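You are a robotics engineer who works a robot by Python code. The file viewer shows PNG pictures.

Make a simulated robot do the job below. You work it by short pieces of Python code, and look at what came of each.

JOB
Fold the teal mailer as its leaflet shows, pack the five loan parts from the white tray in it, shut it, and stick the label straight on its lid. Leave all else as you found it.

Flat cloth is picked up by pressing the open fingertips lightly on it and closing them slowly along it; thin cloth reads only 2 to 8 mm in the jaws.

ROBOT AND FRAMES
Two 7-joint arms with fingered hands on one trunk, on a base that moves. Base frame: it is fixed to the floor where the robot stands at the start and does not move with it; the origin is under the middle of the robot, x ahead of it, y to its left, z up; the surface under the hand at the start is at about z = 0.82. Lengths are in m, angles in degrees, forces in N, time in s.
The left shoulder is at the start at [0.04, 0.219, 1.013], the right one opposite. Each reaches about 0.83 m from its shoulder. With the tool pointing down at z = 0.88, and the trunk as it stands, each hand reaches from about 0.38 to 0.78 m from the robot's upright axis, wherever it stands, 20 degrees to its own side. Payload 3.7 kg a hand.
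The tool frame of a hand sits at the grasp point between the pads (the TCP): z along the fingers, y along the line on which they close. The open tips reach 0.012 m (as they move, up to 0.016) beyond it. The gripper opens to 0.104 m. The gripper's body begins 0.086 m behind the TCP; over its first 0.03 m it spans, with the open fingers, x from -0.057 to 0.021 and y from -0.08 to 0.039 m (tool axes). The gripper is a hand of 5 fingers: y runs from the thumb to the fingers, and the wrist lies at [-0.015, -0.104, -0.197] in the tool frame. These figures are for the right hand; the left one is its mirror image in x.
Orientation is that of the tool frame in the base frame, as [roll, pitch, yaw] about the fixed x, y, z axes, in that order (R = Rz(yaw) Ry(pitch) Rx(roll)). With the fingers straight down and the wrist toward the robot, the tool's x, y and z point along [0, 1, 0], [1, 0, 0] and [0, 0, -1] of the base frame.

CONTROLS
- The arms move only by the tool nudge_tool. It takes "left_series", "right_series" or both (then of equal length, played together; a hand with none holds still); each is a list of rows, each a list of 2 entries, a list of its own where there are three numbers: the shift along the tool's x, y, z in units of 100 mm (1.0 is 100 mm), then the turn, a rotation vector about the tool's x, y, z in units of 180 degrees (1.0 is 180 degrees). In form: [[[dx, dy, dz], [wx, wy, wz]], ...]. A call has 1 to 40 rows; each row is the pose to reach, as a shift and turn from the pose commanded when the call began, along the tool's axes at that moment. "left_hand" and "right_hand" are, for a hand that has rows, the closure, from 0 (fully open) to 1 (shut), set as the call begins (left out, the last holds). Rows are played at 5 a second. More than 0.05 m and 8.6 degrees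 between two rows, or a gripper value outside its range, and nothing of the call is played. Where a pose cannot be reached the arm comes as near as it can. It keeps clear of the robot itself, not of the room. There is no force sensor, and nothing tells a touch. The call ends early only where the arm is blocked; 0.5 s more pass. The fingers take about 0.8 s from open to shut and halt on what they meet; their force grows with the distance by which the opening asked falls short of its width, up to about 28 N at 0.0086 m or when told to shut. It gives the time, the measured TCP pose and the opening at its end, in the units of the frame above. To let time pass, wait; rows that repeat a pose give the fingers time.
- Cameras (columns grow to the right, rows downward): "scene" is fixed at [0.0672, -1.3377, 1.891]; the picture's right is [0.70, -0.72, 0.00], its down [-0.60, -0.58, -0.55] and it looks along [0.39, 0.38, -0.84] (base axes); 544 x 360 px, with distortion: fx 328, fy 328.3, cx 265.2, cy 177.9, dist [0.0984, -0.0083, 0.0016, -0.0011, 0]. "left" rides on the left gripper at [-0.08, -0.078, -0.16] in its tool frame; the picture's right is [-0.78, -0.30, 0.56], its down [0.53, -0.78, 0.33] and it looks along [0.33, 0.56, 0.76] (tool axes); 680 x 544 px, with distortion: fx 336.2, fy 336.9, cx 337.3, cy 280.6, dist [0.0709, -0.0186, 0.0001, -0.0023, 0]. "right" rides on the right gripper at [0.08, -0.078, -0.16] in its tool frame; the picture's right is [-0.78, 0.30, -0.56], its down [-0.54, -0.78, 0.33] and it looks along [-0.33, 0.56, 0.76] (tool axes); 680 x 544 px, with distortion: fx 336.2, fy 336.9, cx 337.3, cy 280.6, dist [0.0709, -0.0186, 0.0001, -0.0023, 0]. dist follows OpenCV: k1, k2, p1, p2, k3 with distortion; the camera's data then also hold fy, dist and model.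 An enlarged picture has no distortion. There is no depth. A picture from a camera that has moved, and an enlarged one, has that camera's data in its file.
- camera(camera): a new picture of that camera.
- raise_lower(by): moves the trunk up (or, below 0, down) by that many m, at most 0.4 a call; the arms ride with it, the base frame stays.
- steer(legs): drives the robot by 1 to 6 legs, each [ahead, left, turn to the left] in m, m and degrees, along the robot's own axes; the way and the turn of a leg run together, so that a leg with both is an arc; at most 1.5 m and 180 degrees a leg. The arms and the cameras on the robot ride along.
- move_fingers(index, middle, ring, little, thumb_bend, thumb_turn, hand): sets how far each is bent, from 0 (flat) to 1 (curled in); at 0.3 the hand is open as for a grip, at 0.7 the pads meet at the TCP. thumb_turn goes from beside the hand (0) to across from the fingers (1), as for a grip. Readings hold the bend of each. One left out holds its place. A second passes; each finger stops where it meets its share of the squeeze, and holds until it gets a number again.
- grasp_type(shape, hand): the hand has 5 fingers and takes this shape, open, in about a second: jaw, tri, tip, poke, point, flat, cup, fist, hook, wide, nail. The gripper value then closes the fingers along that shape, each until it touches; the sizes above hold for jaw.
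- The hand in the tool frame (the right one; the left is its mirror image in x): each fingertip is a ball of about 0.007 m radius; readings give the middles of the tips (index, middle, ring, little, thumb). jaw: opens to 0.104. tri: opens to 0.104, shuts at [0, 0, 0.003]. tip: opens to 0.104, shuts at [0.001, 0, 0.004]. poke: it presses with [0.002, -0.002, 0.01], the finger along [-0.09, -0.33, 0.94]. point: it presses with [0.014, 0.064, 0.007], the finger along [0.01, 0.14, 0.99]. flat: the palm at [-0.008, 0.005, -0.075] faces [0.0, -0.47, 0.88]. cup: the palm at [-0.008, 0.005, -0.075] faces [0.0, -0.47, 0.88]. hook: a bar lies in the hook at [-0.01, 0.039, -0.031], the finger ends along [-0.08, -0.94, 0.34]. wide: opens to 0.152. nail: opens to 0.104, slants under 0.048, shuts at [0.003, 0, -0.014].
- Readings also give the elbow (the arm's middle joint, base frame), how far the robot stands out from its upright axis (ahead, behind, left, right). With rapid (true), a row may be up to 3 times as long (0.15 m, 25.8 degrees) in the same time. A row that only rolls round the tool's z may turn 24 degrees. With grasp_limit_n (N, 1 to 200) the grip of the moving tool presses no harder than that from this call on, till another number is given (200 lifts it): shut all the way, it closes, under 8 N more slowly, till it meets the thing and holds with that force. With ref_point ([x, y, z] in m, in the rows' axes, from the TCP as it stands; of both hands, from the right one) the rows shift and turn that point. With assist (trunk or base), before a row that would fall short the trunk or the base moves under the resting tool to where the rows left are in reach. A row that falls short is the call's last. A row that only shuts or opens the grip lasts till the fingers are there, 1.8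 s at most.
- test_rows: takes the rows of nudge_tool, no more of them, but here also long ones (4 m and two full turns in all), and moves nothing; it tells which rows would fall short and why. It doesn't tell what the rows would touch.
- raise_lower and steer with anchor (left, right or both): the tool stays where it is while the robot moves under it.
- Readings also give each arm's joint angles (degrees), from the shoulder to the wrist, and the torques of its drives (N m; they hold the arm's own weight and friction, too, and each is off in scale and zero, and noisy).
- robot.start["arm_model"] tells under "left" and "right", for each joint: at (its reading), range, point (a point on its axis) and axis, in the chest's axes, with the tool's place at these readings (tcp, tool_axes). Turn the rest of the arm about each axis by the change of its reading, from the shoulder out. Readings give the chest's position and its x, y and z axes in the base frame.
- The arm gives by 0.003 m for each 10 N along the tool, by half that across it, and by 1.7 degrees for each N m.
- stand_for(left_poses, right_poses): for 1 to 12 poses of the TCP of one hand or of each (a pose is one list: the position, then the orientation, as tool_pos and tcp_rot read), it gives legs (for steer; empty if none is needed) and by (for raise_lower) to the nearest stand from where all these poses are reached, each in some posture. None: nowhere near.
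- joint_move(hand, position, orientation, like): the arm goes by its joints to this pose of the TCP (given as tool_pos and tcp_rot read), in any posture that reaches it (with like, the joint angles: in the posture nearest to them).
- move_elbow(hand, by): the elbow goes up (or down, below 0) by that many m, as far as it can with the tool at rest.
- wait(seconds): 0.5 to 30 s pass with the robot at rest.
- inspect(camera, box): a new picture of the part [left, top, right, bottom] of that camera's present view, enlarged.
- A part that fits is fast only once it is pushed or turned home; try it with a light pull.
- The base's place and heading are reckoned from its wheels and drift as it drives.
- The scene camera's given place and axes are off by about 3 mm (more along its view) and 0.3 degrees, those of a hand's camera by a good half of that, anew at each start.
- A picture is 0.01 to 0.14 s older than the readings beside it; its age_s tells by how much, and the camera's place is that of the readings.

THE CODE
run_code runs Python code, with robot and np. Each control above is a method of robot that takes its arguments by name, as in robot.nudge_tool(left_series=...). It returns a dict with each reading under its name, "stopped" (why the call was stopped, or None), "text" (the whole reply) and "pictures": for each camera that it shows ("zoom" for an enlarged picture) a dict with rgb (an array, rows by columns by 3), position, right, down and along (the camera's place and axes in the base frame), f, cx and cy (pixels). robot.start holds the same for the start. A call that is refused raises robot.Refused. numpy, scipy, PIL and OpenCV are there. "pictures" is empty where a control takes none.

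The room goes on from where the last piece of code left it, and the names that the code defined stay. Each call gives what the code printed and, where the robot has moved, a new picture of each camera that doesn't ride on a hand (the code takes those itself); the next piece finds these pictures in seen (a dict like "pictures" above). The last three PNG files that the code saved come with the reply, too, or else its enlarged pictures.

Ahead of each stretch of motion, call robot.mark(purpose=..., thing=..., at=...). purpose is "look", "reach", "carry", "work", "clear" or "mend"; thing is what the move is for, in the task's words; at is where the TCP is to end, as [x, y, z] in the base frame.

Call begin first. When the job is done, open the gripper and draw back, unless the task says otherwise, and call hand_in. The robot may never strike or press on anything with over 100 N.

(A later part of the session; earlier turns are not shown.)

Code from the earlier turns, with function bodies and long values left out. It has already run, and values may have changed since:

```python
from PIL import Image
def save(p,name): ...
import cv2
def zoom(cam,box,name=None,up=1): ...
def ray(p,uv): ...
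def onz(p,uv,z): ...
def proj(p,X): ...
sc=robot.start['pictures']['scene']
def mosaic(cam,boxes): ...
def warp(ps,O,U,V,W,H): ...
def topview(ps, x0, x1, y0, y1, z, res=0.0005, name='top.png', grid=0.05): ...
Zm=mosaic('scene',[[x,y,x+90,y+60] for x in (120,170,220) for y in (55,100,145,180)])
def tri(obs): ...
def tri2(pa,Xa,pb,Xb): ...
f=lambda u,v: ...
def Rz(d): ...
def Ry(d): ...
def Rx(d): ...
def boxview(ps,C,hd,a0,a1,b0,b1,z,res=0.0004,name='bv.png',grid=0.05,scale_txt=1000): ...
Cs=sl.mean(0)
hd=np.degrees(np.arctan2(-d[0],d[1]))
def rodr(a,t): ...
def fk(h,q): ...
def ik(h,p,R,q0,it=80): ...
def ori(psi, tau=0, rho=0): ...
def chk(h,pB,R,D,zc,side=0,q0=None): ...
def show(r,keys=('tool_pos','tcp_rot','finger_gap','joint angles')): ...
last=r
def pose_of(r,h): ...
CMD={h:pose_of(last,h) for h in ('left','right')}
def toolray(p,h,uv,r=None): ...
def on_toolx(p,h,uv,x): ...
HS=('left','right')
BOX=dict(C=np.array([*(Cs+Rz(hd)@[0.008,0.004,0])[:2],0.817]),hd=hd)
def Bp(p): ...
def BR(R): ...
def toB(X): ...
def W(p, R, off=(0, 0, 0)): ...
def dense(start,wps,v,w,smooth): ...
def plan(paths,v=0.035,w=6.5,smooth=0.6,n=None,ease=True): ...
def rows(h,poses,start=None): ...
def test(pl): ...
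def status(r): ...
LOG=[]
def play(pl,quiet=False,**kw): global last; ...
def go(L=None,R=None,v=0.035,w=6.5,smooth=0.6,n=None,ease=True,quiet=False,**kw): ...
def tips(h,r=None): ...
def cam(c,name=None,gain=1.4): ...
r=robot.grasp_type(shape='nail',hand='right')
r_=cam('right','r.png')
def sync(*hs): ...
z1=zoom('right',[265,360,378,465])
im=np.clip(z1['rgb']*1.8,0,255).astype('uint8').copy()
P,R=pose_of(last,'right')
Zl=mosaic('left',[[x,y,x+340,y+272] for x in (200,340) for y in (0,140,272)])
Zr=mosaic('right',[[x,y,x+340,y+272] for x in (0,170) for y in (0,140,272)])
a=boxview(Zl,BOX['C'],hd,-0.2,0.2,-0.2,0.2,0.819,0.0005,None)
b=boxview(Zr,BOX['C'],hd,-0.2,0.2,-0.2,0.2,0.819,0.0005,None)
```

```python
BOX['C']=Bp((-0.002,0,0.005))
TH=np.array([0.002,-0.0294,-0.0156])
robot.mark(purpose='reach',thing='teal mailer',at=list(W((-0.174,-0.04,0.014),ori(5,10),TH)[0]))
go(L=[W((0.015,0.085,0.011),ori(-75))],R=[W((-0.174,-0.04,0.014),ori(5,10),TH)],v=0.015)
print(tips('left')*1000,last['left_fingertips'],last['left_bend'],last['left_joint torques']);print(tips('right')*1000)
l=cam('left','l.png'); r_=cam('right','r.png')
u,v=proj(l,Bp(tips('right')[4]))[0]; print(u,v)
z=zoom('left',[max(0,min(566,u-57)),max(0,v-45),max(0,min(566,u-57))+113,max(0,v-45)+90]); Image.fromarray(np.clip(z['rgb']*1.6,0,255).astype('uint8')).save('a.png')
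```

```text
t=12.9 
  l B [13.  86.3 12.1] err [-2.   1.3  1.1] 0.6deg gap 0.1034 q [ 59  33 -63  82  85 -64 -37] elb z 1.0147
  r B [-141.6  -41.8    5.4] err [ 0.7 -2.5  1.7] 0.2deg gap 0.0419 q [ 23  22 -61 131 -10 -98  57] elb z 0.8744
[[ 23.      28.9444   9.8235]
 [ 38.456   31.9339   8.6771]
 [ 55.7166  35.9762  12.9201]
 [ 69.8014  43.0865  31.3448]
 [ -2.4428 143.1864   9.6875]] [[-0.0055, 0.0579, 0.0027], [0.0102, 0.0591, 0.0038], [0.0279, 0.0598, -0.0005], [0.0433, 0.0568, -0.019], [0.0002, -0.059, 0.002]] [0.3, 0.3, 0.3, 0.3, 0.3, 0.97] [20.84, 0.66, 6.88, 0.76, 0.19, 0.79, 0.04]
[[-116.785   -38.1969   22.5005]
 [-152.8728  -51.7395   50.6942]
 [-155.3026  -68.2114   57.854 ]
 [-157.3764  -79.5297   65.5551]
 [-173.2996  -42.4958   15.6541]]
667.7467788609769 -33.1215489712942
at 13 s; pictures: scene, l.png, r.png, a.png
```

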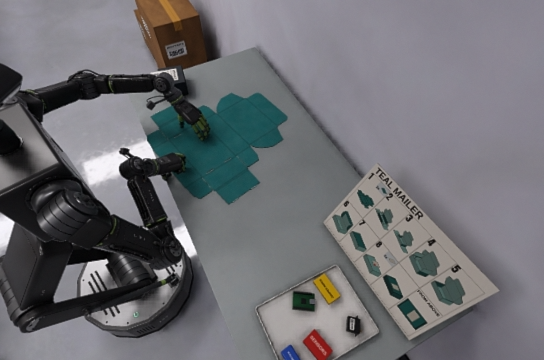

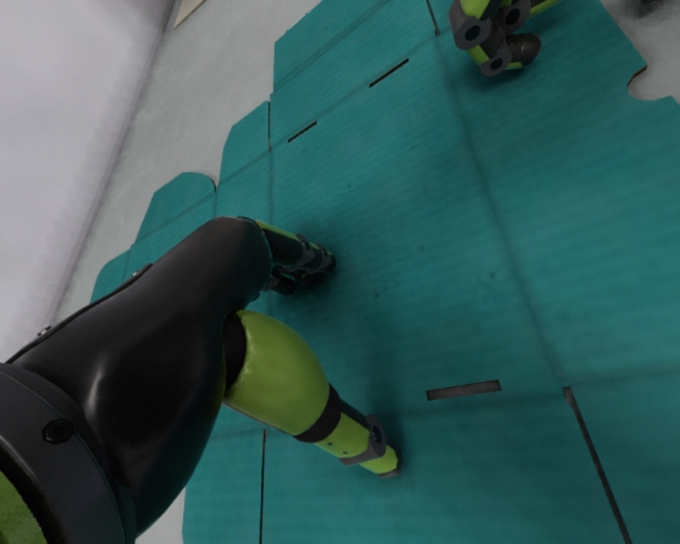

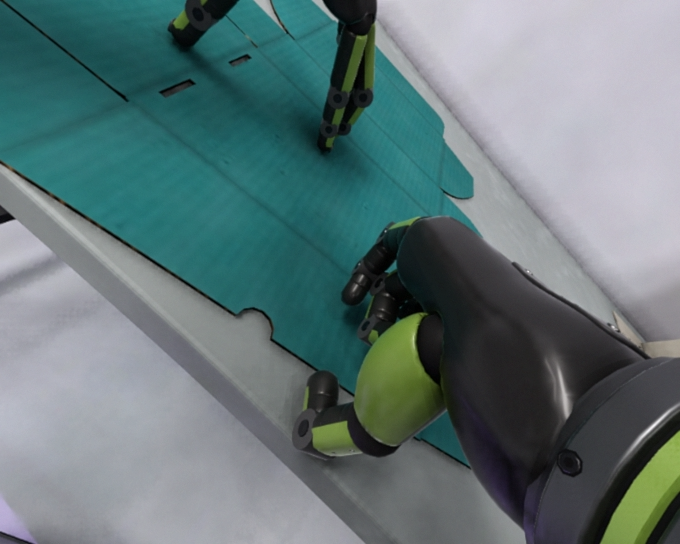

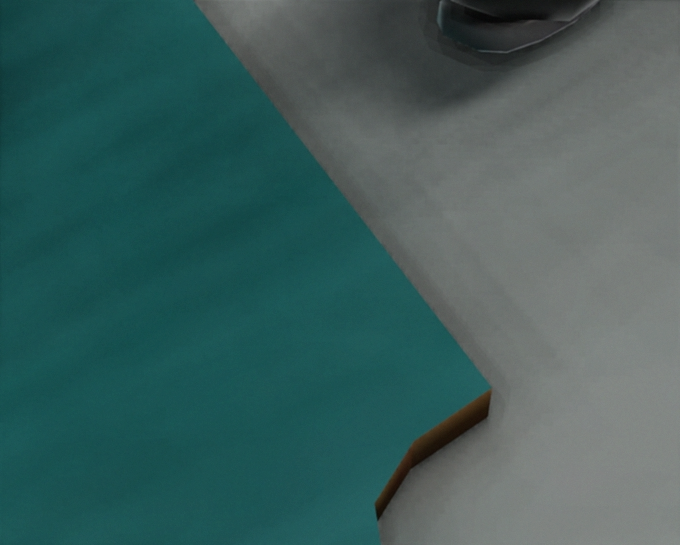

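```python
for r in LOG[-2:]: print(r['left_joint torques'],r['right_joint torques'],r['right_fingertips'][4],r['left_tcp_rot'],r['right_tcp_rot'])
for zz in (0,0.003,0.006): print(toB(onz(l,[[566+500/6,50/6],[566+445/6,28/6],[566+590/6,8/6]],BOX['C'][2]+zz))*1000)
Zl=mosaic('left',[[x,y,x+340,y+272] for x in (200,340) for y in (0,140,272)])
Zr=mosaic('right',[[x,y,x+340,y+272] for x in (0,170) for y in (0,140,272)])
a=boxview(Zl,BOX['C'],hd,-0.2,0.2,-0.2,0.2,0.824,0.0005,None);b=boxview(Zr,BOX['C'],hd,-0.2,0.2,-0.2,0.2,0.824,0.0005,None)
Image.fromarray(np.clip(np.hstack([a,b])*1.5,0,255).astype('uint8')).save('bv.png')
def szoom(pB,half=45,name='s.png',gain=1.5,up=2):
    u,v=proj(sc,Bp(pB))[0]; z=zoom('scene',[u-half,v-half*0.66,u+half,v+half*0.66])
    Image.fromarray(np.clip(z['rgb']*gain,0,255).astype('uint8')).resize((544*up,int(z['rgb'].shape[0]*up)),Image.LANCZOS).save(name); return z
z=szoom((-0.16,-0.04,0.01),30)
```

```text
[23.69, 1.2, 8.42, 1.55, 0.24, 0.84, 0.24] [9.18, -0.45, 3.05, 3.97, -0.38, 0.53, -0.28] [0.0021, -0.0294, -0.0156] [179.9, 0.2, 9.7] [165.1, -0.2, 94.2]
[20.84, 0.66, 6.88, 0.76, 0.19, 0.79, 0.04] [8.97, -1.26, 2.73, 3.76, -0.42, 0.51, -0.22] [0.0021, -0.0294, -0.0156] [179.6, 0.2, 9.6] [170.0, 0.1, 89.4]
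[[-168.3276  -42.0785    0.    ]
 [-166.7641  -47.4288    0.    ]
 [-173.643   -41.3138    0.    ]]
[[-166.8197  -38.8599    3.    ]
 [-165.2836  -44.1164    3.    ]
 [-172.0419  -38.1086    3.    ]]
[[-165.3118  -35.6413    6.    ]
 [-163.8031  -40.804     6.    ]
 [-170.4408  -34.9034    6.    ]]
at 13 s; pictures: bv.png, s.png
```

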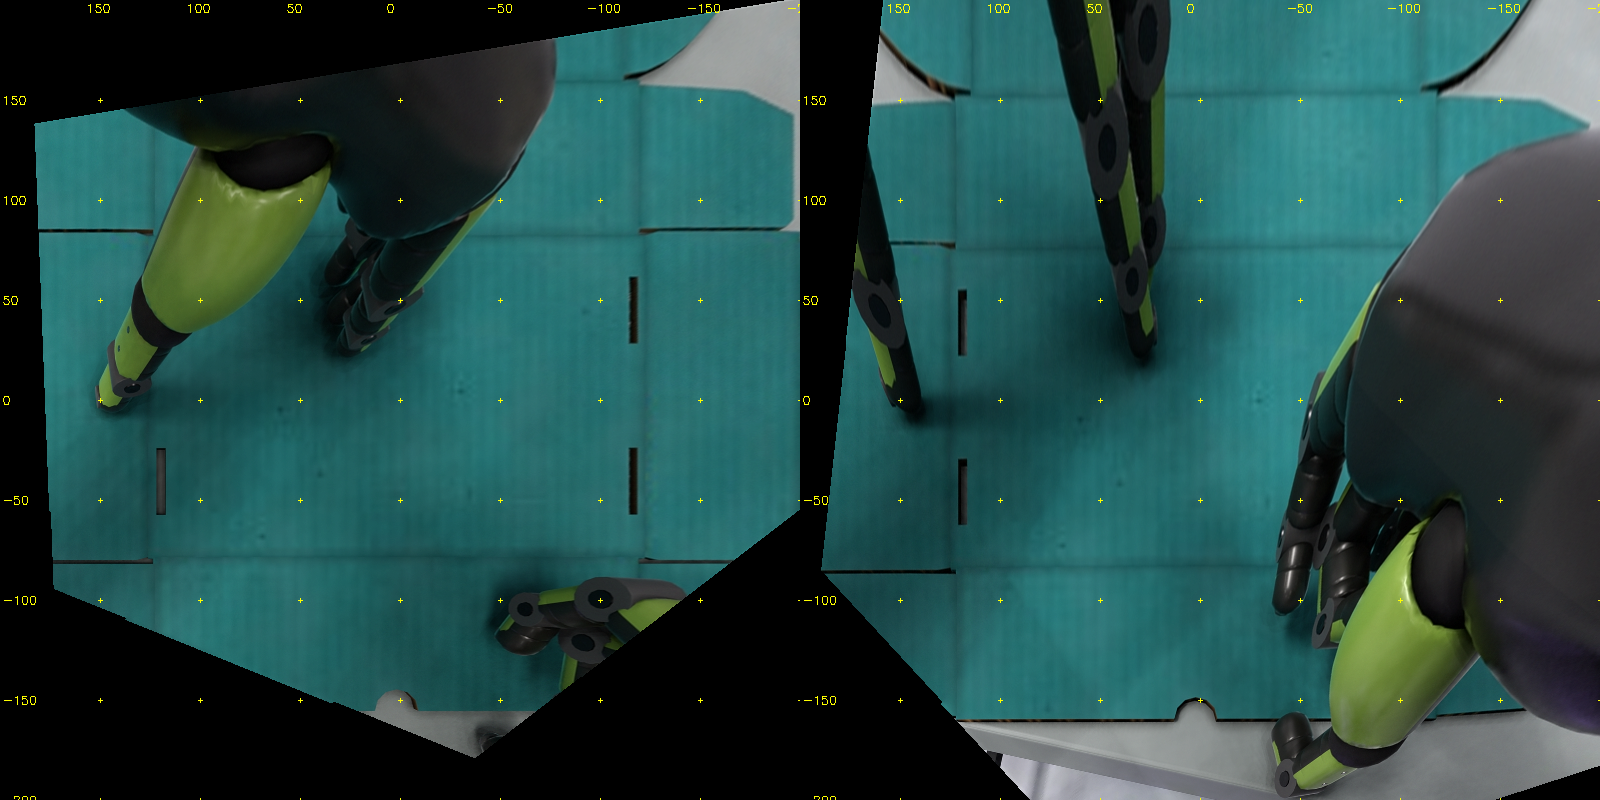

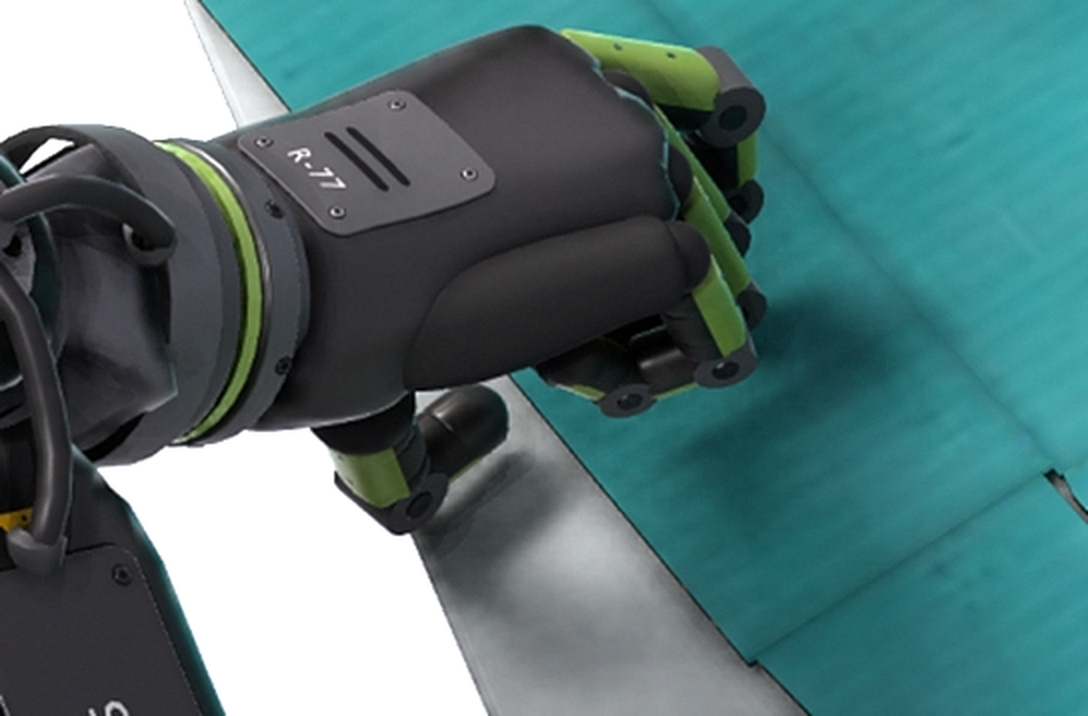

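```python
sync('right')
robot.mark(purpose='work',thing='front wall of the mailer',at=list(W((-0.162,-0.042,0.007),ori(5,10),TH)[0]))
go(R=[W((-0.173,-0.042,0.0075),ori(5,10),TH)],n=2)
print(tips('right')[4]*1000,last['right_joint torques'],last['right_fingertips'][4])
def rz(box=(265,340,395,444),name='a.png',c='right',g=1.6):
    z=zoom(c,box); Image.fromarray(np.clip(z['rgb']*g,0,255).astype('uint8')).save(name); return z
rz(); rz((566,0,680,90),'b.png','left'); z=szoom((-0.16,-0.04,0.01),30)
```

```text
t=13.6 
  l B [13.1 86.  12. ] err [-1.9  1.   1. ] 0.5deg gap 0.1033 q [ 59  33 -63  82  85 -64 -37] elb z 1.0147
  r B [-141.6  -39.3   -4.1] err [-0.3  2.  -1.3] 0.2deg gap 0.0419 q [ 22  22 -61 130 -10 -96  58] elb z 0.8757
[-170.9011  -40.0377    5.5723] [7.13, -0.34, 2.45, 3.43, -0.54, 0.33, -0.15] [0.0019, -0.0271, -0.0146]
at 14 s; pictures: scene, a.png, b.png, s.png
```

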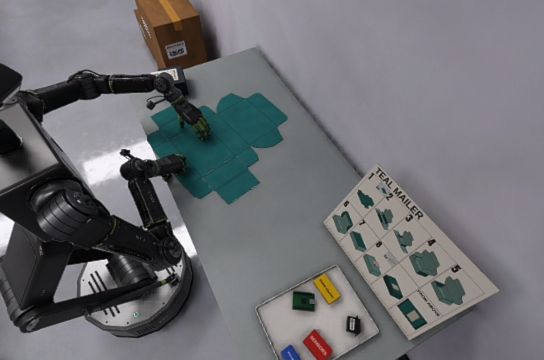

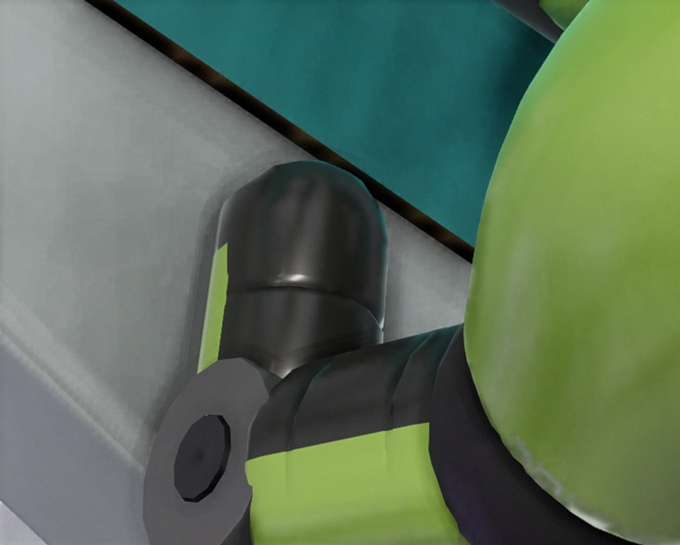

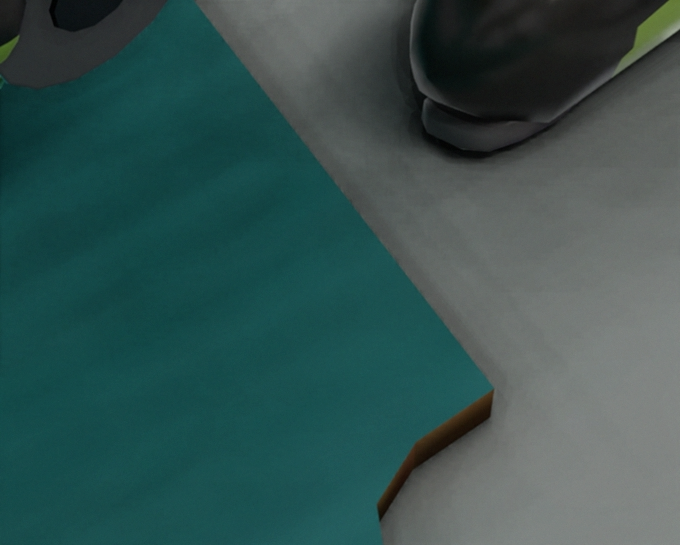

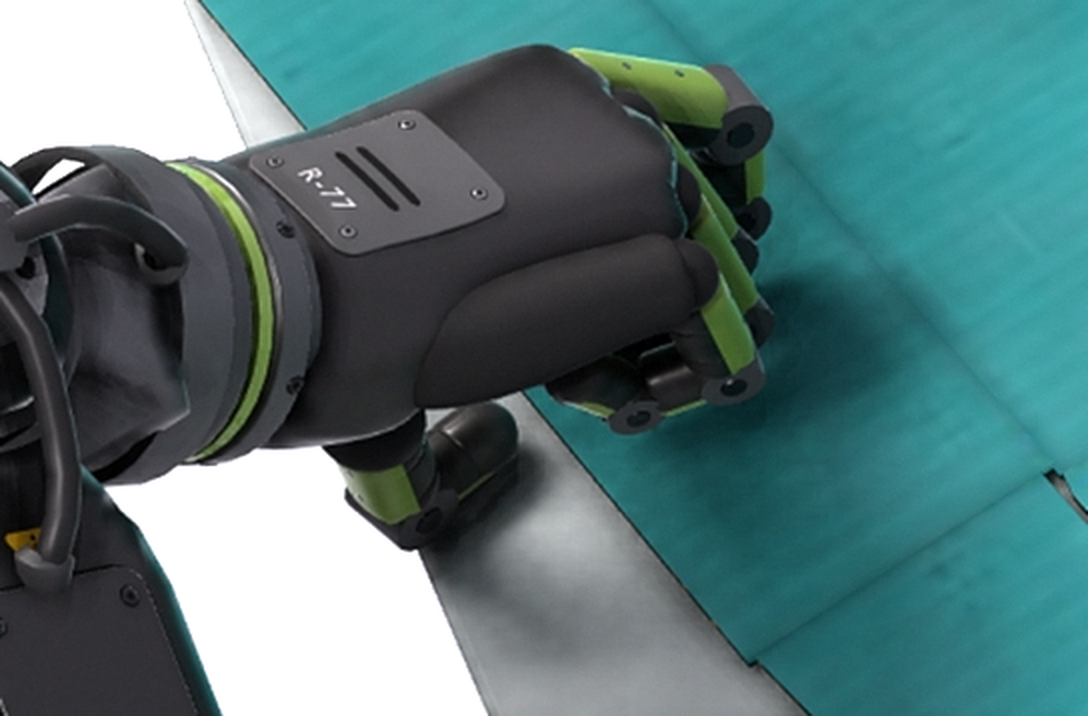

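```python
print(toB(onz(cam('left'),[[566+425/6,120/6],[566+440/6,145/6],[566+480/6,152/6],[566+350/6,200/6]],0.821))*1000)
p,R=CMD['right']
go(R=[(p+Rz(hd)@[0.008,0,0.0005],R)],n=3)
print(tips('right')[4]*1000,last['right_joint torques'],last['right_fingertips'][4])
rz(); rz((566,0,680,90),'b.png','left'); z=szoom((-0.16,-0.04,0.01),30)
```

```text
[[-162.8643  -40.5184   -1.    ]
 [-162.6234  -37.1745   -1.    ]
 [-164.1236  -34.3302   -1.    ]
 [-156.5688  -36.5719   -1.    ]]
t=14.7 
  l B [13.2 86.  12.5] err [-1.8  1.   1.5] 0.6deg gap 0.1041 q [ 59  33 -62  82  85 -64 -37] elb z 1.0147
  r B [-132.8  -40.8   -3.1] err [ 0.5  0.4 -0.8] 0.2deg gap 0.0421 q [ 23  22 -61 129  -9 -95  57] elb z 0.8759
[-164.2909  -41.5934    6.2853] [8.61, -0.44, 2.66, 4.25, -0.5, 0.52, -0.15] [0.002, -0.0293, -0.0147]
at 15 s; pictures: scene, a.png, b.png, s.png
```

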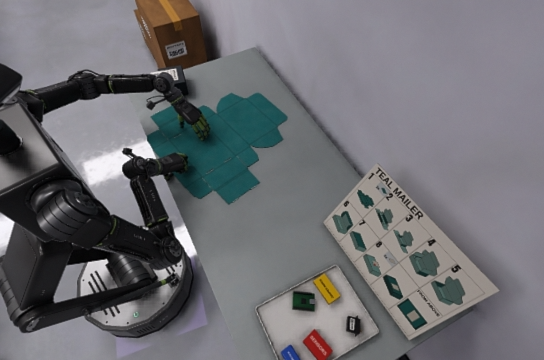

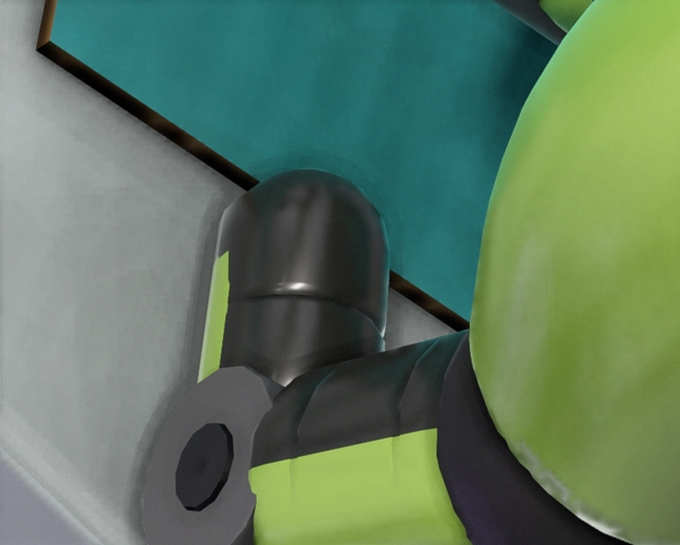

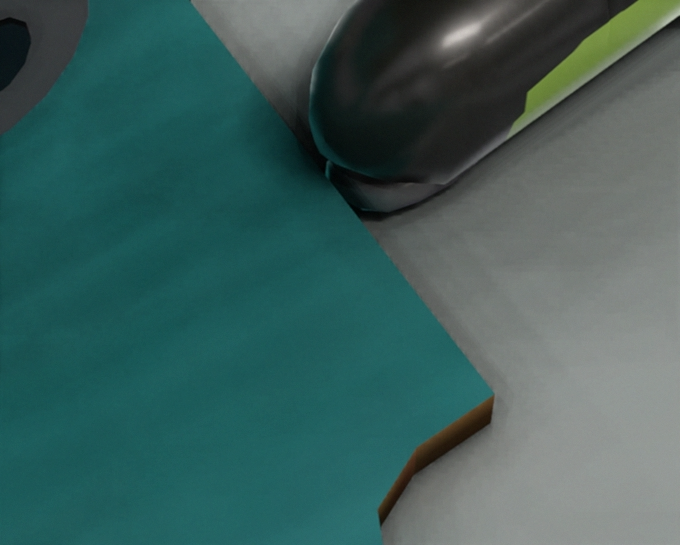

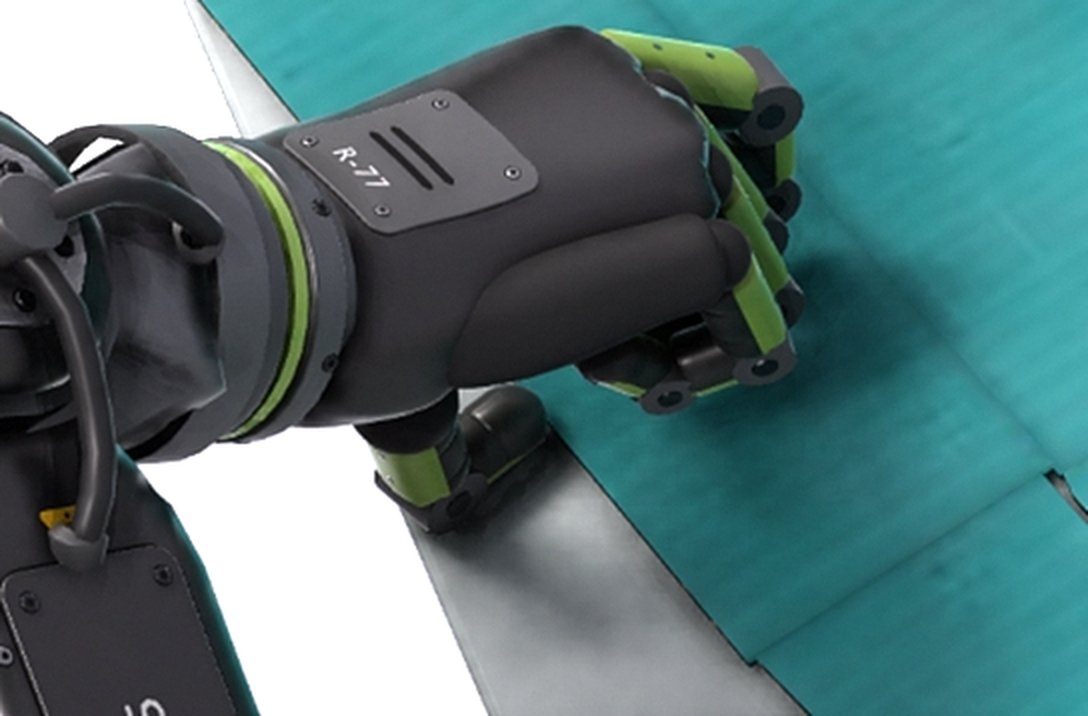

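```python
p,R=CMD['right']
def arcoff(th,r): return np.array([r*(1-np.cos(np.radians(th))),0,r*np.sin(np.radians(th))])
wp=[(p+Rz(hd)@[0.003,0,0],R)]+[(p+Rz(hd)@(arcoff(t,0.078)+[0.003+0.003*t/25,0,0]),R) for t in (4,10,17,25)]
robot.mark(purpose='work',thing='front wall of the mailer',at=list(wp[-1][0]))
play({'right':wp})
print(tips('right')[4]*1000,last['right_joint torques'],last['right_fingertips'][4])
rz(); l=cam('left','l.png'); z=szoom((-0.14,-0.04,0.01),45)
```

```text
t=16.2 
  l B [15.7 84.2 11.4] err [ 0.7 -0.8  0.4] 0.4deg gap 0.1041 q [ 59  33 -63  82  85 -64 -38] elb z 1.0158
  r B [-118.5  -40.    29.2] err [ 1.4  1.2 -1.5] 0.2deg gap 0.0416 q [  26   20  -57  131   -5 -100   54] elb z 0.8826
[-149.0807  -40.9462   38.6466] [9.61, -0.45, 2.66, 4.2, -0.47, 0.5, -0.22] [0.0019, -0.0284, -0.0146]
at 16 s; pictures: scene, a.png, l.png, s.png
```

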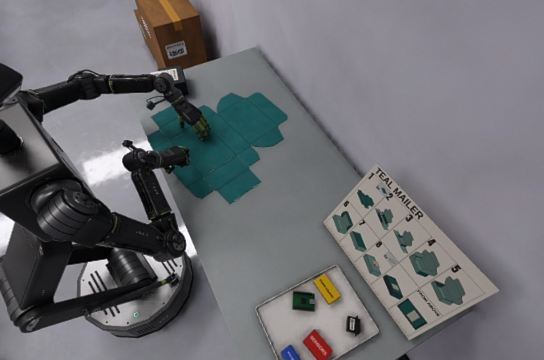

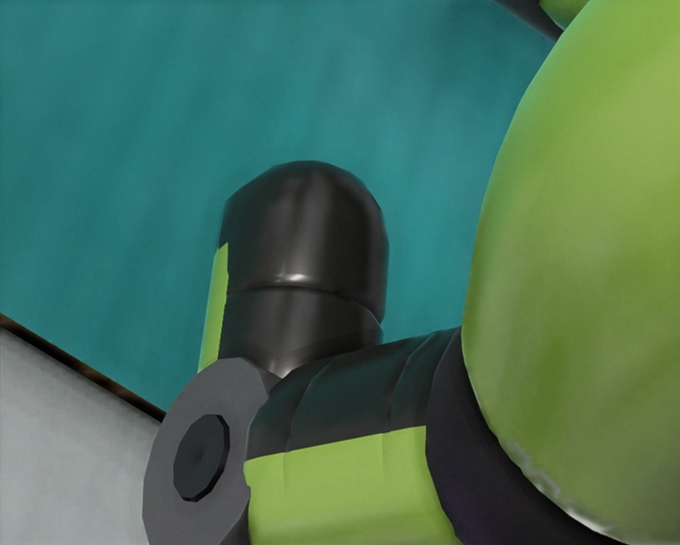

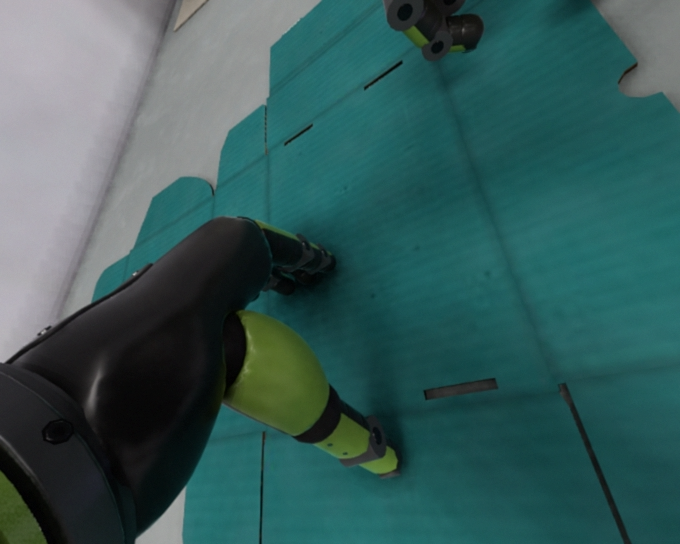

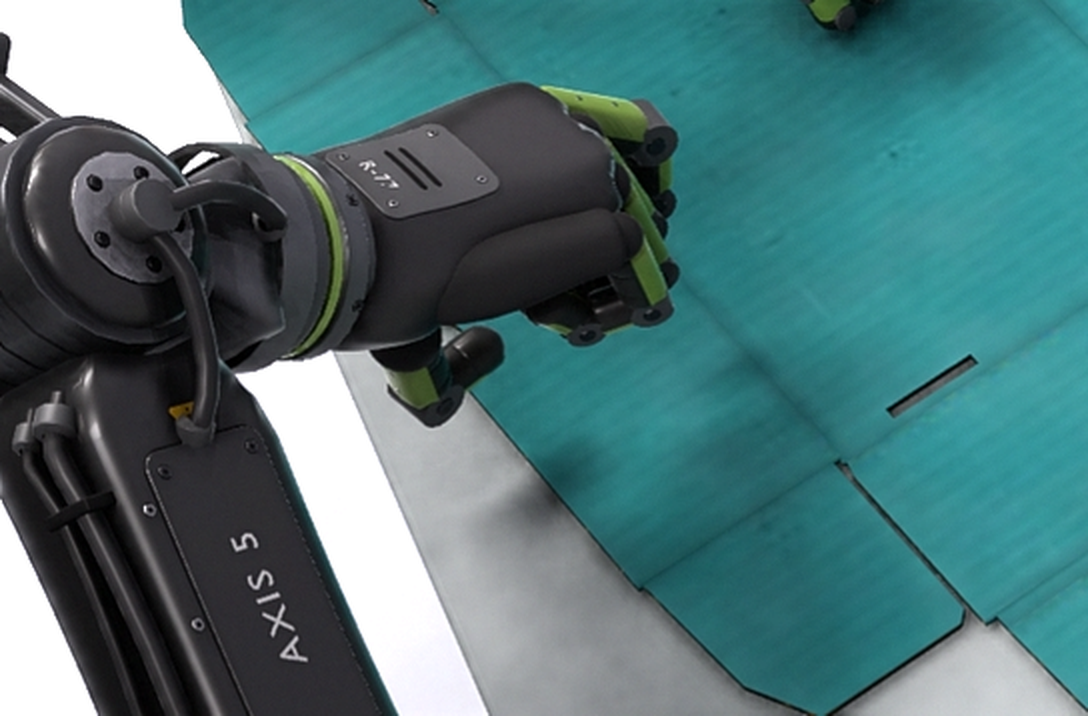

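```python
TH_D=-17.3
nT=Rz(TH_D)[:,0]; EDGE=nT@BOX['C']-0.180
Cnow=Bp((0.0025,-0.001,0)); rb=np.array([*last['robot x, y, heading'][:2],0]); h0=last['robot x, y, heading'][2]
rel=Rz(-h0)@(Cnow-rb); dth=TH_D-BOX['hd']
# straight-back arc of length s
mid=Rz(h0+dth/2)[:,0]
s=(EDGE+0.058-nT@(rb+Rz(h0+dth)@rel))/(nT@mid); print(rel,dth,s)
def after_base(r,old,hs=HS):
    new=r['robot x, y, heading']; Rd=Rz(new[2]-old[2])
    for h in hs:
        p,R=CMD[h]; CMD[h]=(Rd@(p-[old[0],old[1],0])+[new[0],new[1],0],Rd@R)
    return Rd
p,R=CMD['left']
robot.mark(purpose='carry',thing='teal mailer',at=list(rb+s*mid+Rz(dth)@(p-rb)))
go(L=[(p+[0,0,-0.0015],R)],n=1)
print(last['left_joint torques'])
old=last['robot x, y, heading']
r=robot.steer(legs=[[float(s),0,float(dth)]]); last=r; Rd=after_base(r,old)
new=r['robot x, y, heading']; BOX['C']=Rd@(Cnow-[old[0],old[1],0])+[new[0],new[1],0]; BOX['hd']+=new[2]-old[2]
status(r); print(new,BOX,nT@BOX['C']-EDGE)
l=cam('left','l.png'); r_=cam('right','r.png'); z=szoom((0,0,0),90)
```

```text
[0.5151 0.0016 0.822 ] -11.55335288958964 -0.13619459377466717
t=16.8 
  l B [15.5 83.8 11.5] err [ 0.5 -1.2  2. ] 0.8deg gap 0.1041 q [ 59  33 -63  82  85 -64 -38] elb z 1.0162
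  r B [-118.8  -40.1   29.1] err [ 1.1  1.2 -1.6] 0.2deg gap 0.0416 q [  26   20  -57  131   -5 -100   54] elb z 0.8826
[18.66, 1.51, 5.86, 0.51, 0.12, -0.18, 0.19]
t=18.6 
  l B [12.3 84.8 12.4] err [-0.2 -1.2  2.9] 0.7deg gap 0.1041 q [ 59  33 -62  82  85 -64 -38] elb z 1.0163
  r B [-121.6  -41.7   29.8] err [ 0.9 -1.5 -0.9] 0.1deg gap 0.0416 q [  26   20  -57  131   -5 -100   54] elb z 0.8824
[-0.1442, -0.4758, -17.3] {'C': array([ 0.3481, -0.6275,  0.822 ]), 'hd': np.float64(-17.346647110410363)} 0.0566872541954721
at 19 s; pictures: scene, l.png, r.png, s.png
```

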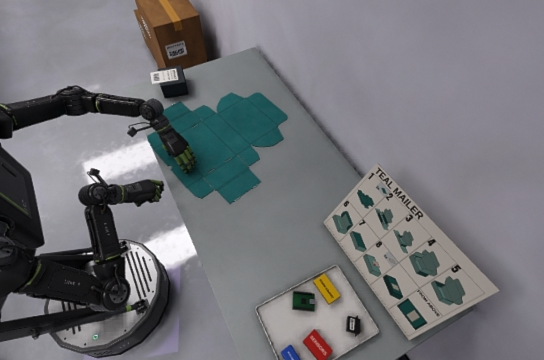

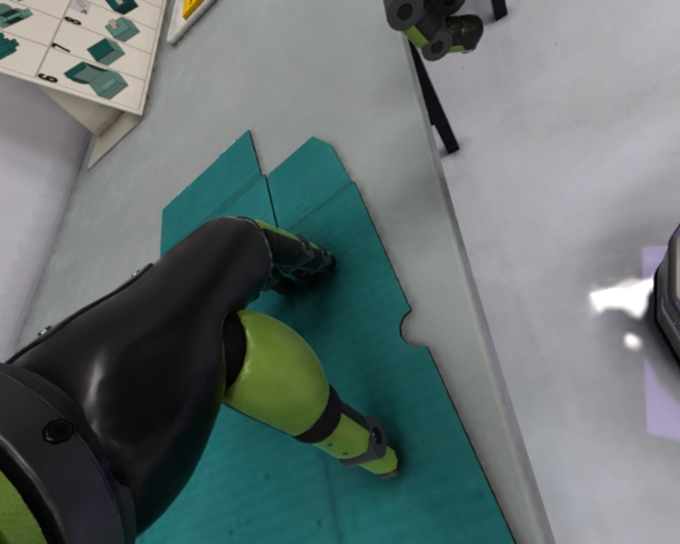

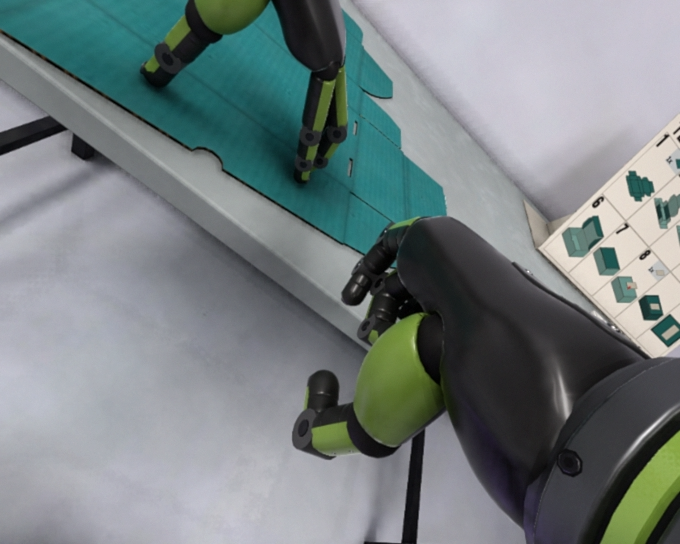

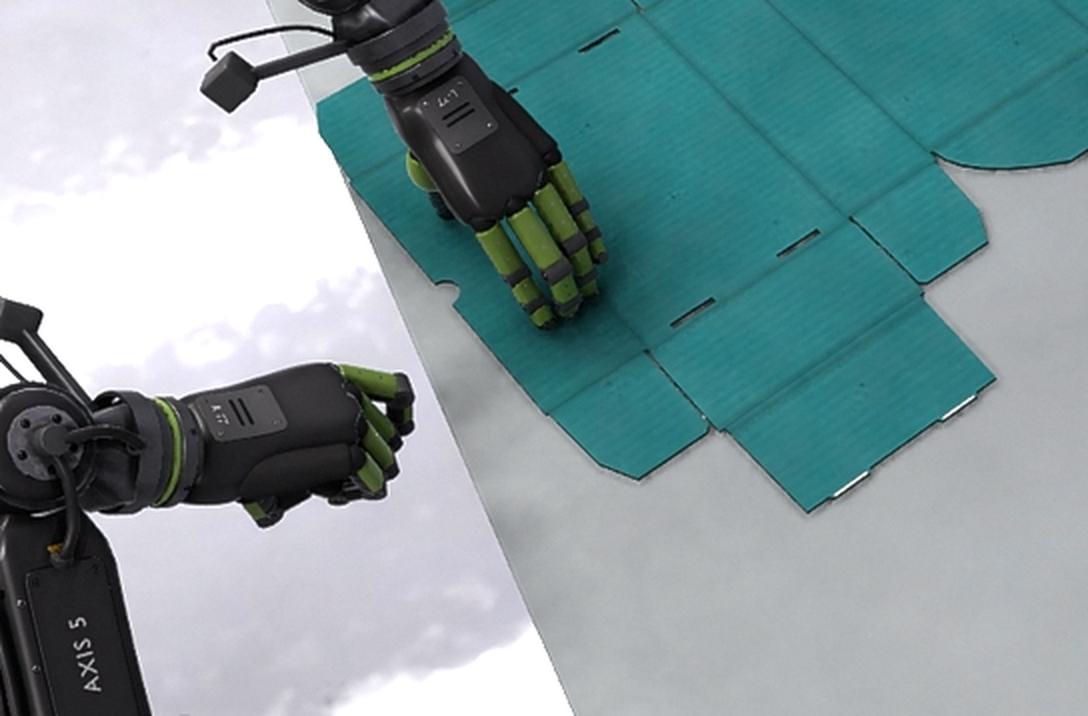

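```python
def force(h,r,tau0):
    q=r[h+'_joint angles']; pp,RR,P,AX=fk(h,q); J=np.cross(AX,pp-P)
    d=np.array(r[h+'_joint torques'])-tau0
    F=np.linalg.lstsq(J,-d,rcond=None)[0]; return F, d+J@F
for r in LOG[1:]+[last]: print(r['clock'],r['left_joint torques'],force('left',r,np.array(LOG[0]['left_joint torques']))[0])
Zs=mosaic('scene',[[x,y,x+90,y+60] for x in (120,170,220) for y in (55,100,145,180)])
a=boxview(Zm,Cs,hd,-0.2,0.4,-0.32,0.32,0.82,0.0005,None);b=boxview(Zs,Cs,hd,-0.2,0.4,-0.32,0.32,0.82,0.0005,None)
g=lambda im: im[...,1].astype('float32')-im[...,0]
for nm,s_ in (('right inner',np.s_[600:1000,1000:1260]),('lid',np.s_[0:500,250:1050])):
    print(nm,cv2.phaseCorrelate(g(a)[s_],g(b)[s_]))
Image.fromarray(np.clip(np.dstack([a[...,0],b[...,0],b[...,0]])*1.8,0,255).astype('uint8')).save('bv.png')
```

```text
12.9 [20.84, 0.66, 6.88, 0.76, 0.19, 0.79, 0.04] [-0.9601  1.848   5.9753]
13.6 [21.1, 0.75, 6.92, 1.45, 0.09, 0.72, 0.12] [0.5224 1.376  4.5421]
14.7 [20.33, 1.43, 6.5, 1.07, 0.07, 0.7, 0.08] [0.662  0.5015 5.806 ]
16.2 [19.82, 1.93, 6.5, 1.79, 0.23, 0.15, 0.14] [ 4.142  -1.1002  4.1536]
16.8 [18.66, 1.51, 5.86, 0.51, 0.12, -0.18, 0.19] [ 2.089  -0.0107  7.9176]
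18.6 [21.18, 1.4, 5.81, 0.54, -0.07, 0.44, 0.1] [-0.2272  0.3772  6.0782]
right inner ((0.11650956617194197, -0.04244922332284773), 0.23480628656457972)
lid ((0.08933637709111508, -0.35270301631030065), 0.24932910575866699)
at 19 s; pictures: bv.png
```

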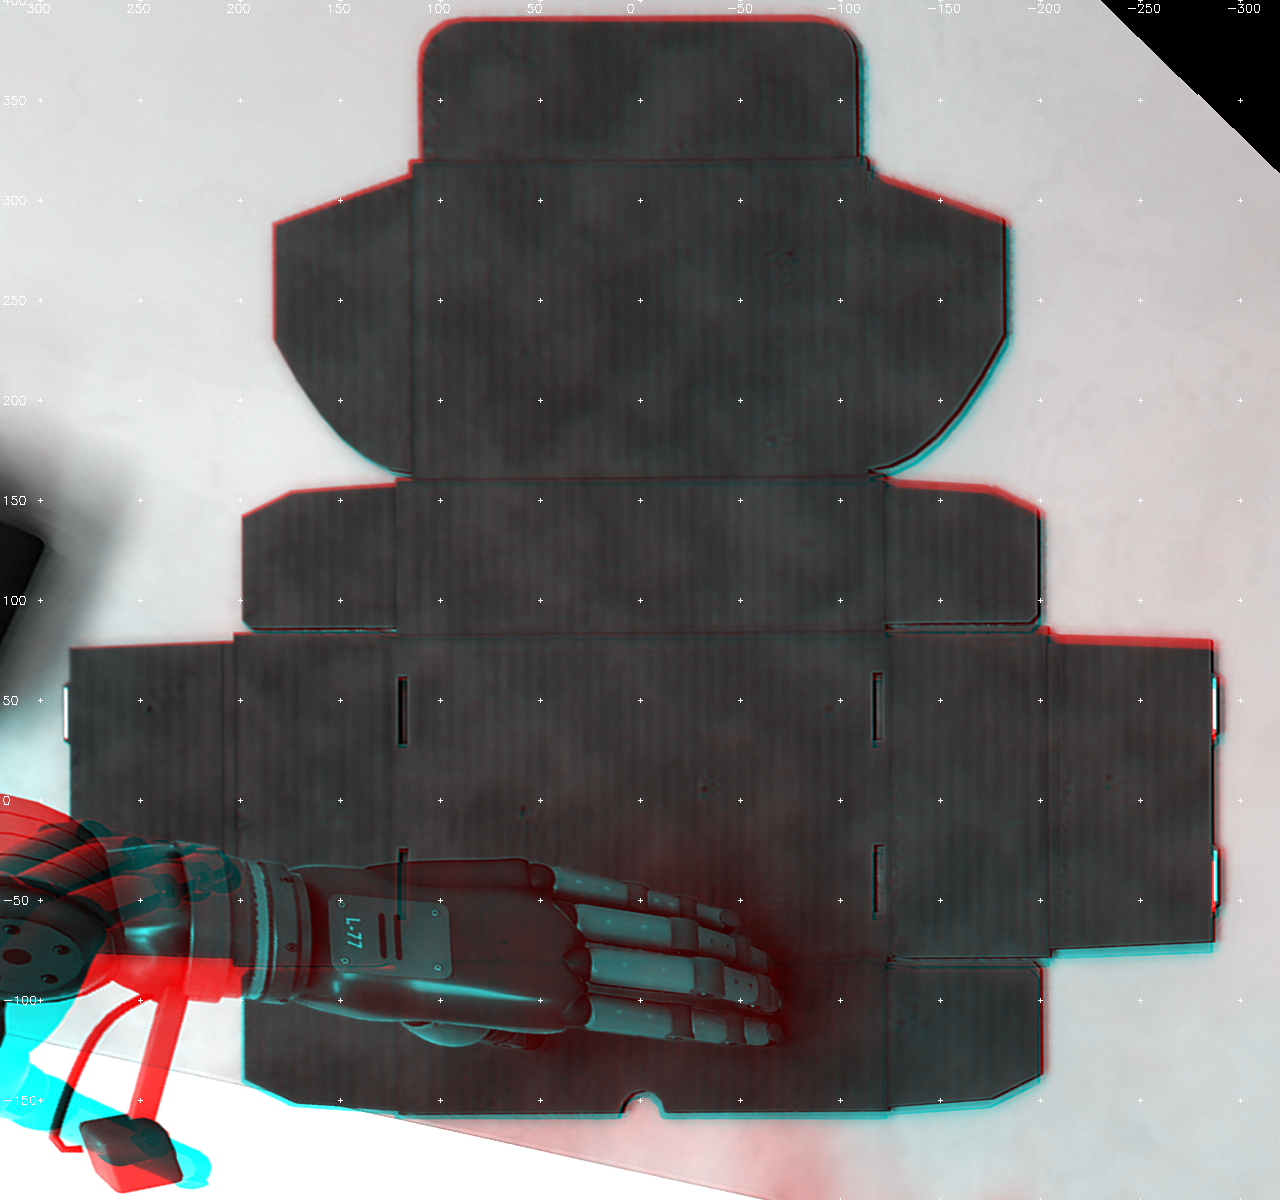

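```python
from scipy.optimize import minimize
PAN={}
def addp(n,par,hp,hax,poly): PAN[n]=(par,np.array(hp,float)/1000 if hp is not None else None,np.array(hax,float) if hax is not None else None,np.c_[np.array(poly,float)/1000,np.zeros(len(poly))])
addp('base',None,None,None,[(-81,-124.5),(81,-124.5),(81,124.5),(-81,124.5)])
addp('F','base',(-81,0,0),(0,1,0),[(-81,-122),(-159,-122),(-159,-11),(-151,-7),(-148.5,0),(-151,7),(-159,11),(-159,122),(-81,122)])
addp('K','base',(81,0,0),(0,-1,0),[(81,-122),(159,-122),(159,122),(81,122)])
addp('lid','K',(159,0,0),(0,-1,0),[(159,-114),(318,-114),(318,114),(159,114)])
addp('tuck','lid',(318,0,0),(0,-1,0),[(318,-109.5),(369,-109.5),(383,-103),(389,-90),(389,90),(383,103),(369,109.5),(318,109.5)])
for s,S in ((1,'L'),(-1,'R')):
    ear=[(84,122),(84,195),(88,199),(141,199),(153,175),(156,122)]
    addp('eF'+S,'F',(0,s*122,0),(s,0,0),[(-a,s*b) for a,b in ear]); addp('eK'+S,'K',(0,s*122,0),(s,0,0),[(a,s*b) for a,b in ear])
    addp('s'+S,'base',(0,s*124.5,0),(s,0,0),[(-82.5,s*124.5),(-82.5,s*203.5),(82.5,s*203.5),(82.5,s*124.5)])
    addp('r'+S,'s'+S,(0,s*203.5,0),(s,0,0),[(-78,s*203.5),(-78,s*209.5),(78,s*209.5),(78,s*203.5)])
    addp('i'+S,'r'+S,(0,s*209.5,0),(s,0,0),[(-78,s*209.5),(-75.5,s*285.5),(75.5,s*285.5),(78,s*209.5)])
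    addp('w'+S,'lid',(0,s*114,0),(s,0,0),[(a,s*b) for a,b in [(161,114),(162.5,123),(168,137),(178,150),(192,160.5),(228,182.5),(287,182.5),(312,114)]])
ANG={k:0. for k in PAN if k!='base'}
def xf(ang):
    T={'base':(np.eye(3),np.array([0,0,0.001]))}
    for n,(par,hp,ax,poly) in PAN.items():
        if par is None: continue
        R,t=T[par]; Ri=rodr(ax,np.radians(ang[n])); T[n]=(R@Ri,t+R@(hp-Ri@hp))
    return T
def polysB(ang):
    T=xf(ang); return {n:PAN[n][3]@T[n][0].T+T[n][1] for n in PAN}
def polysW(ang,C,h,tilt=(0,0)):
    R=Rz(h)@Ry(-tilt[0])@Rx(tilt[1]); return {n:P@R.T+C for n,P in polysB(ang).items()}
def subdiv(P,k=4):
    Q=np.roll(P,-1,0); return np.concatenate([P+(Q-P)*t for t in np.arange(k)/k],1).reshape(-1,3)
def clipnear(p,P,d=0.02):
    z=(P-p['position'])@p['along']-d
    if z.min()>=0: return P
    out=[]
    for i in range(len(P)):
        j=(i+1)%len(P)
        if z[i]>=0: out.append(P[i])
        if z[i]*z[j]<0: out.append(P[i]+(P[j]-P[i])*z[i]/(z[i]-z[j]))
    return np.array(out)
def undist(p):
    if p.get('dist') is None: return p
    K=np.array([[p['f'],0,p['cx']],[0,p.get('fy',p['f']),p['cy']],[0,0,1]]); q=dict(p)
    q['rgb']=cv2.undistort(np.asarray(p['rgb']).astype('uint8'),K,np.array(p['dist'],float)); q['dist']=None; return q
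def classes(p):
    im=cv2.GaussianBlur(np.asarray(p['rgb']).astype('float32'),(0,0),0.8); r,g,b=im[...,0],im[...,1],im[...,2]
    teal=(g>1.45*r+2)&(b>0.75*g)&(g>22); mx=im.max(2);mn=im.min(2)
    bg=(mx-mn<0.22*mx)&(mx>82)
    return teal,bg
def render(p,PW,ss=1):
    h,w=p['rgb'].shape[:2]; m=np.zeros((h,w),'uint8')
    for P in PW.values():
        P=clipnear(p,P)
        if len(P)>2: cv2.fillPoly(m,[np.round(np.clip(proj(p,P),-2e4,2e4)*16).astype('int32')],255,cv2.LINE_AA,4)
    return m
def overlay(p,ang=None,C=None,h=None,name=None,gain=1.4,up=1,tilt=(0,0)):
    p=undist(p); im=np.clip(p['rgb']*gain,0,255).astype('uint8')
    im=cv2.resize(im,None,fx=up,fy=up,interpolation=cv2.INTER_CUBIC)
    for n,P in polysW(ang or ANG,BOX['C'] if C is None else C,BOX['hd'] if h is None else h,tilt).items():
        P=clipnear(p,P)
        if len(P)>2: cv2.polylines(im,[np.round((np.clip(proj(p,P),-2e4,2e4)*up+(up-1)/2)*16).astype('int32')],True,(255,60,60),1,cv2.LINE_AA,4)
    if name: Image.fromarray(im).save(name)
    return im
def fit(ps,free,ang=None,C=None,h=None,verbose=True):
    ang=dict(ang or ANG); C=np.array(BOX['C'] if C is None else C,float); h=BOX['hd'] if h is None else h
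    ps=[undist(p) for p in ps]; cl=[classes(p) for p in ps]
    ws=[(b.astype('float32')-t.astype('float32'))/255 for t,b in cl]; t0=sum(t.sum() for t,b in cl)
    def unpack(x):
        a=dict(ang);c=C.copy();hh=h
        for k,v in zip(free,x):
            if k in('x','y','z'): c['xyz'.index(k)]+=v*0.001
            elif k=='h': hh+=v*0.3
            else:
                for kk in k.split('+'): a[kk]+=v
        return a,c,hh
    def loss(x):
        a,c,hh=unpack(x); PW=polysW(a,c,hh)
        return t0+sum(float((render(p,PW)*w).sum()) for p,w in zip(ps,ws))
    x=np.zeros(len(free)); best=loss(x)
    for st in (8,4,2,1,0.5,0.25):
        for it in range(12):
            imp=False
            for i in range(len(x)):
                for s in (st,-st):
                    y=x.copy();y[i]+=s;v=loss(y)
                    if v<best-1e-3:
                        x,best,imp=y,v,True;break
            if not imp: break
    a,c,hh=unpack(x)
    if verbose: print('fit loss %.0f/%d'%(best,t0),'C',c,'hd %.2f'%hh,{k:round(float(a[k.split('+')[0]]),1) for k in free if k.split('+')[0] in a})
    return a,c,hh
C0=np.array([*(Cs+Rz(hd)@[0.008,0.003,0])[:2],0.821])
for ps in ([l],[r_],[l,r_]): a_,c_,h_=fit(ps,['x','y','h'],C=C0,h=-5.3)
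Image.fromarray(np.hstack([overlay(l,a_,c_,h_),overlay(r_,a_,c_,h_)])).save('o.png')
zs=zoom('scene',[130,75,310,215]); _,cs_,hs_=fit([zs],['x','y','h'],C=[*Cs[:2],0.818],h=-5.5); overlay(zs,None,cs_,hs_,'o2.png',up=2)
```

```text
fit loss 1085/63094 C [ 0.5061 -0.5598  0.821 ] hd -5.00 {}
fit loss 1556/43588 C [ 0.5006 -0.5518  0.821 ] hd -5.00 {}
fit loss 3522/106682 C [ 0.5031 -0.5563  0.821 ] hd -4.10 {}
fit loss 312/56058 C [ 0.4976 -0.5565  0.818 ] hd -5.35 {}
at 19 s; pictures: o.png, o2.png
```

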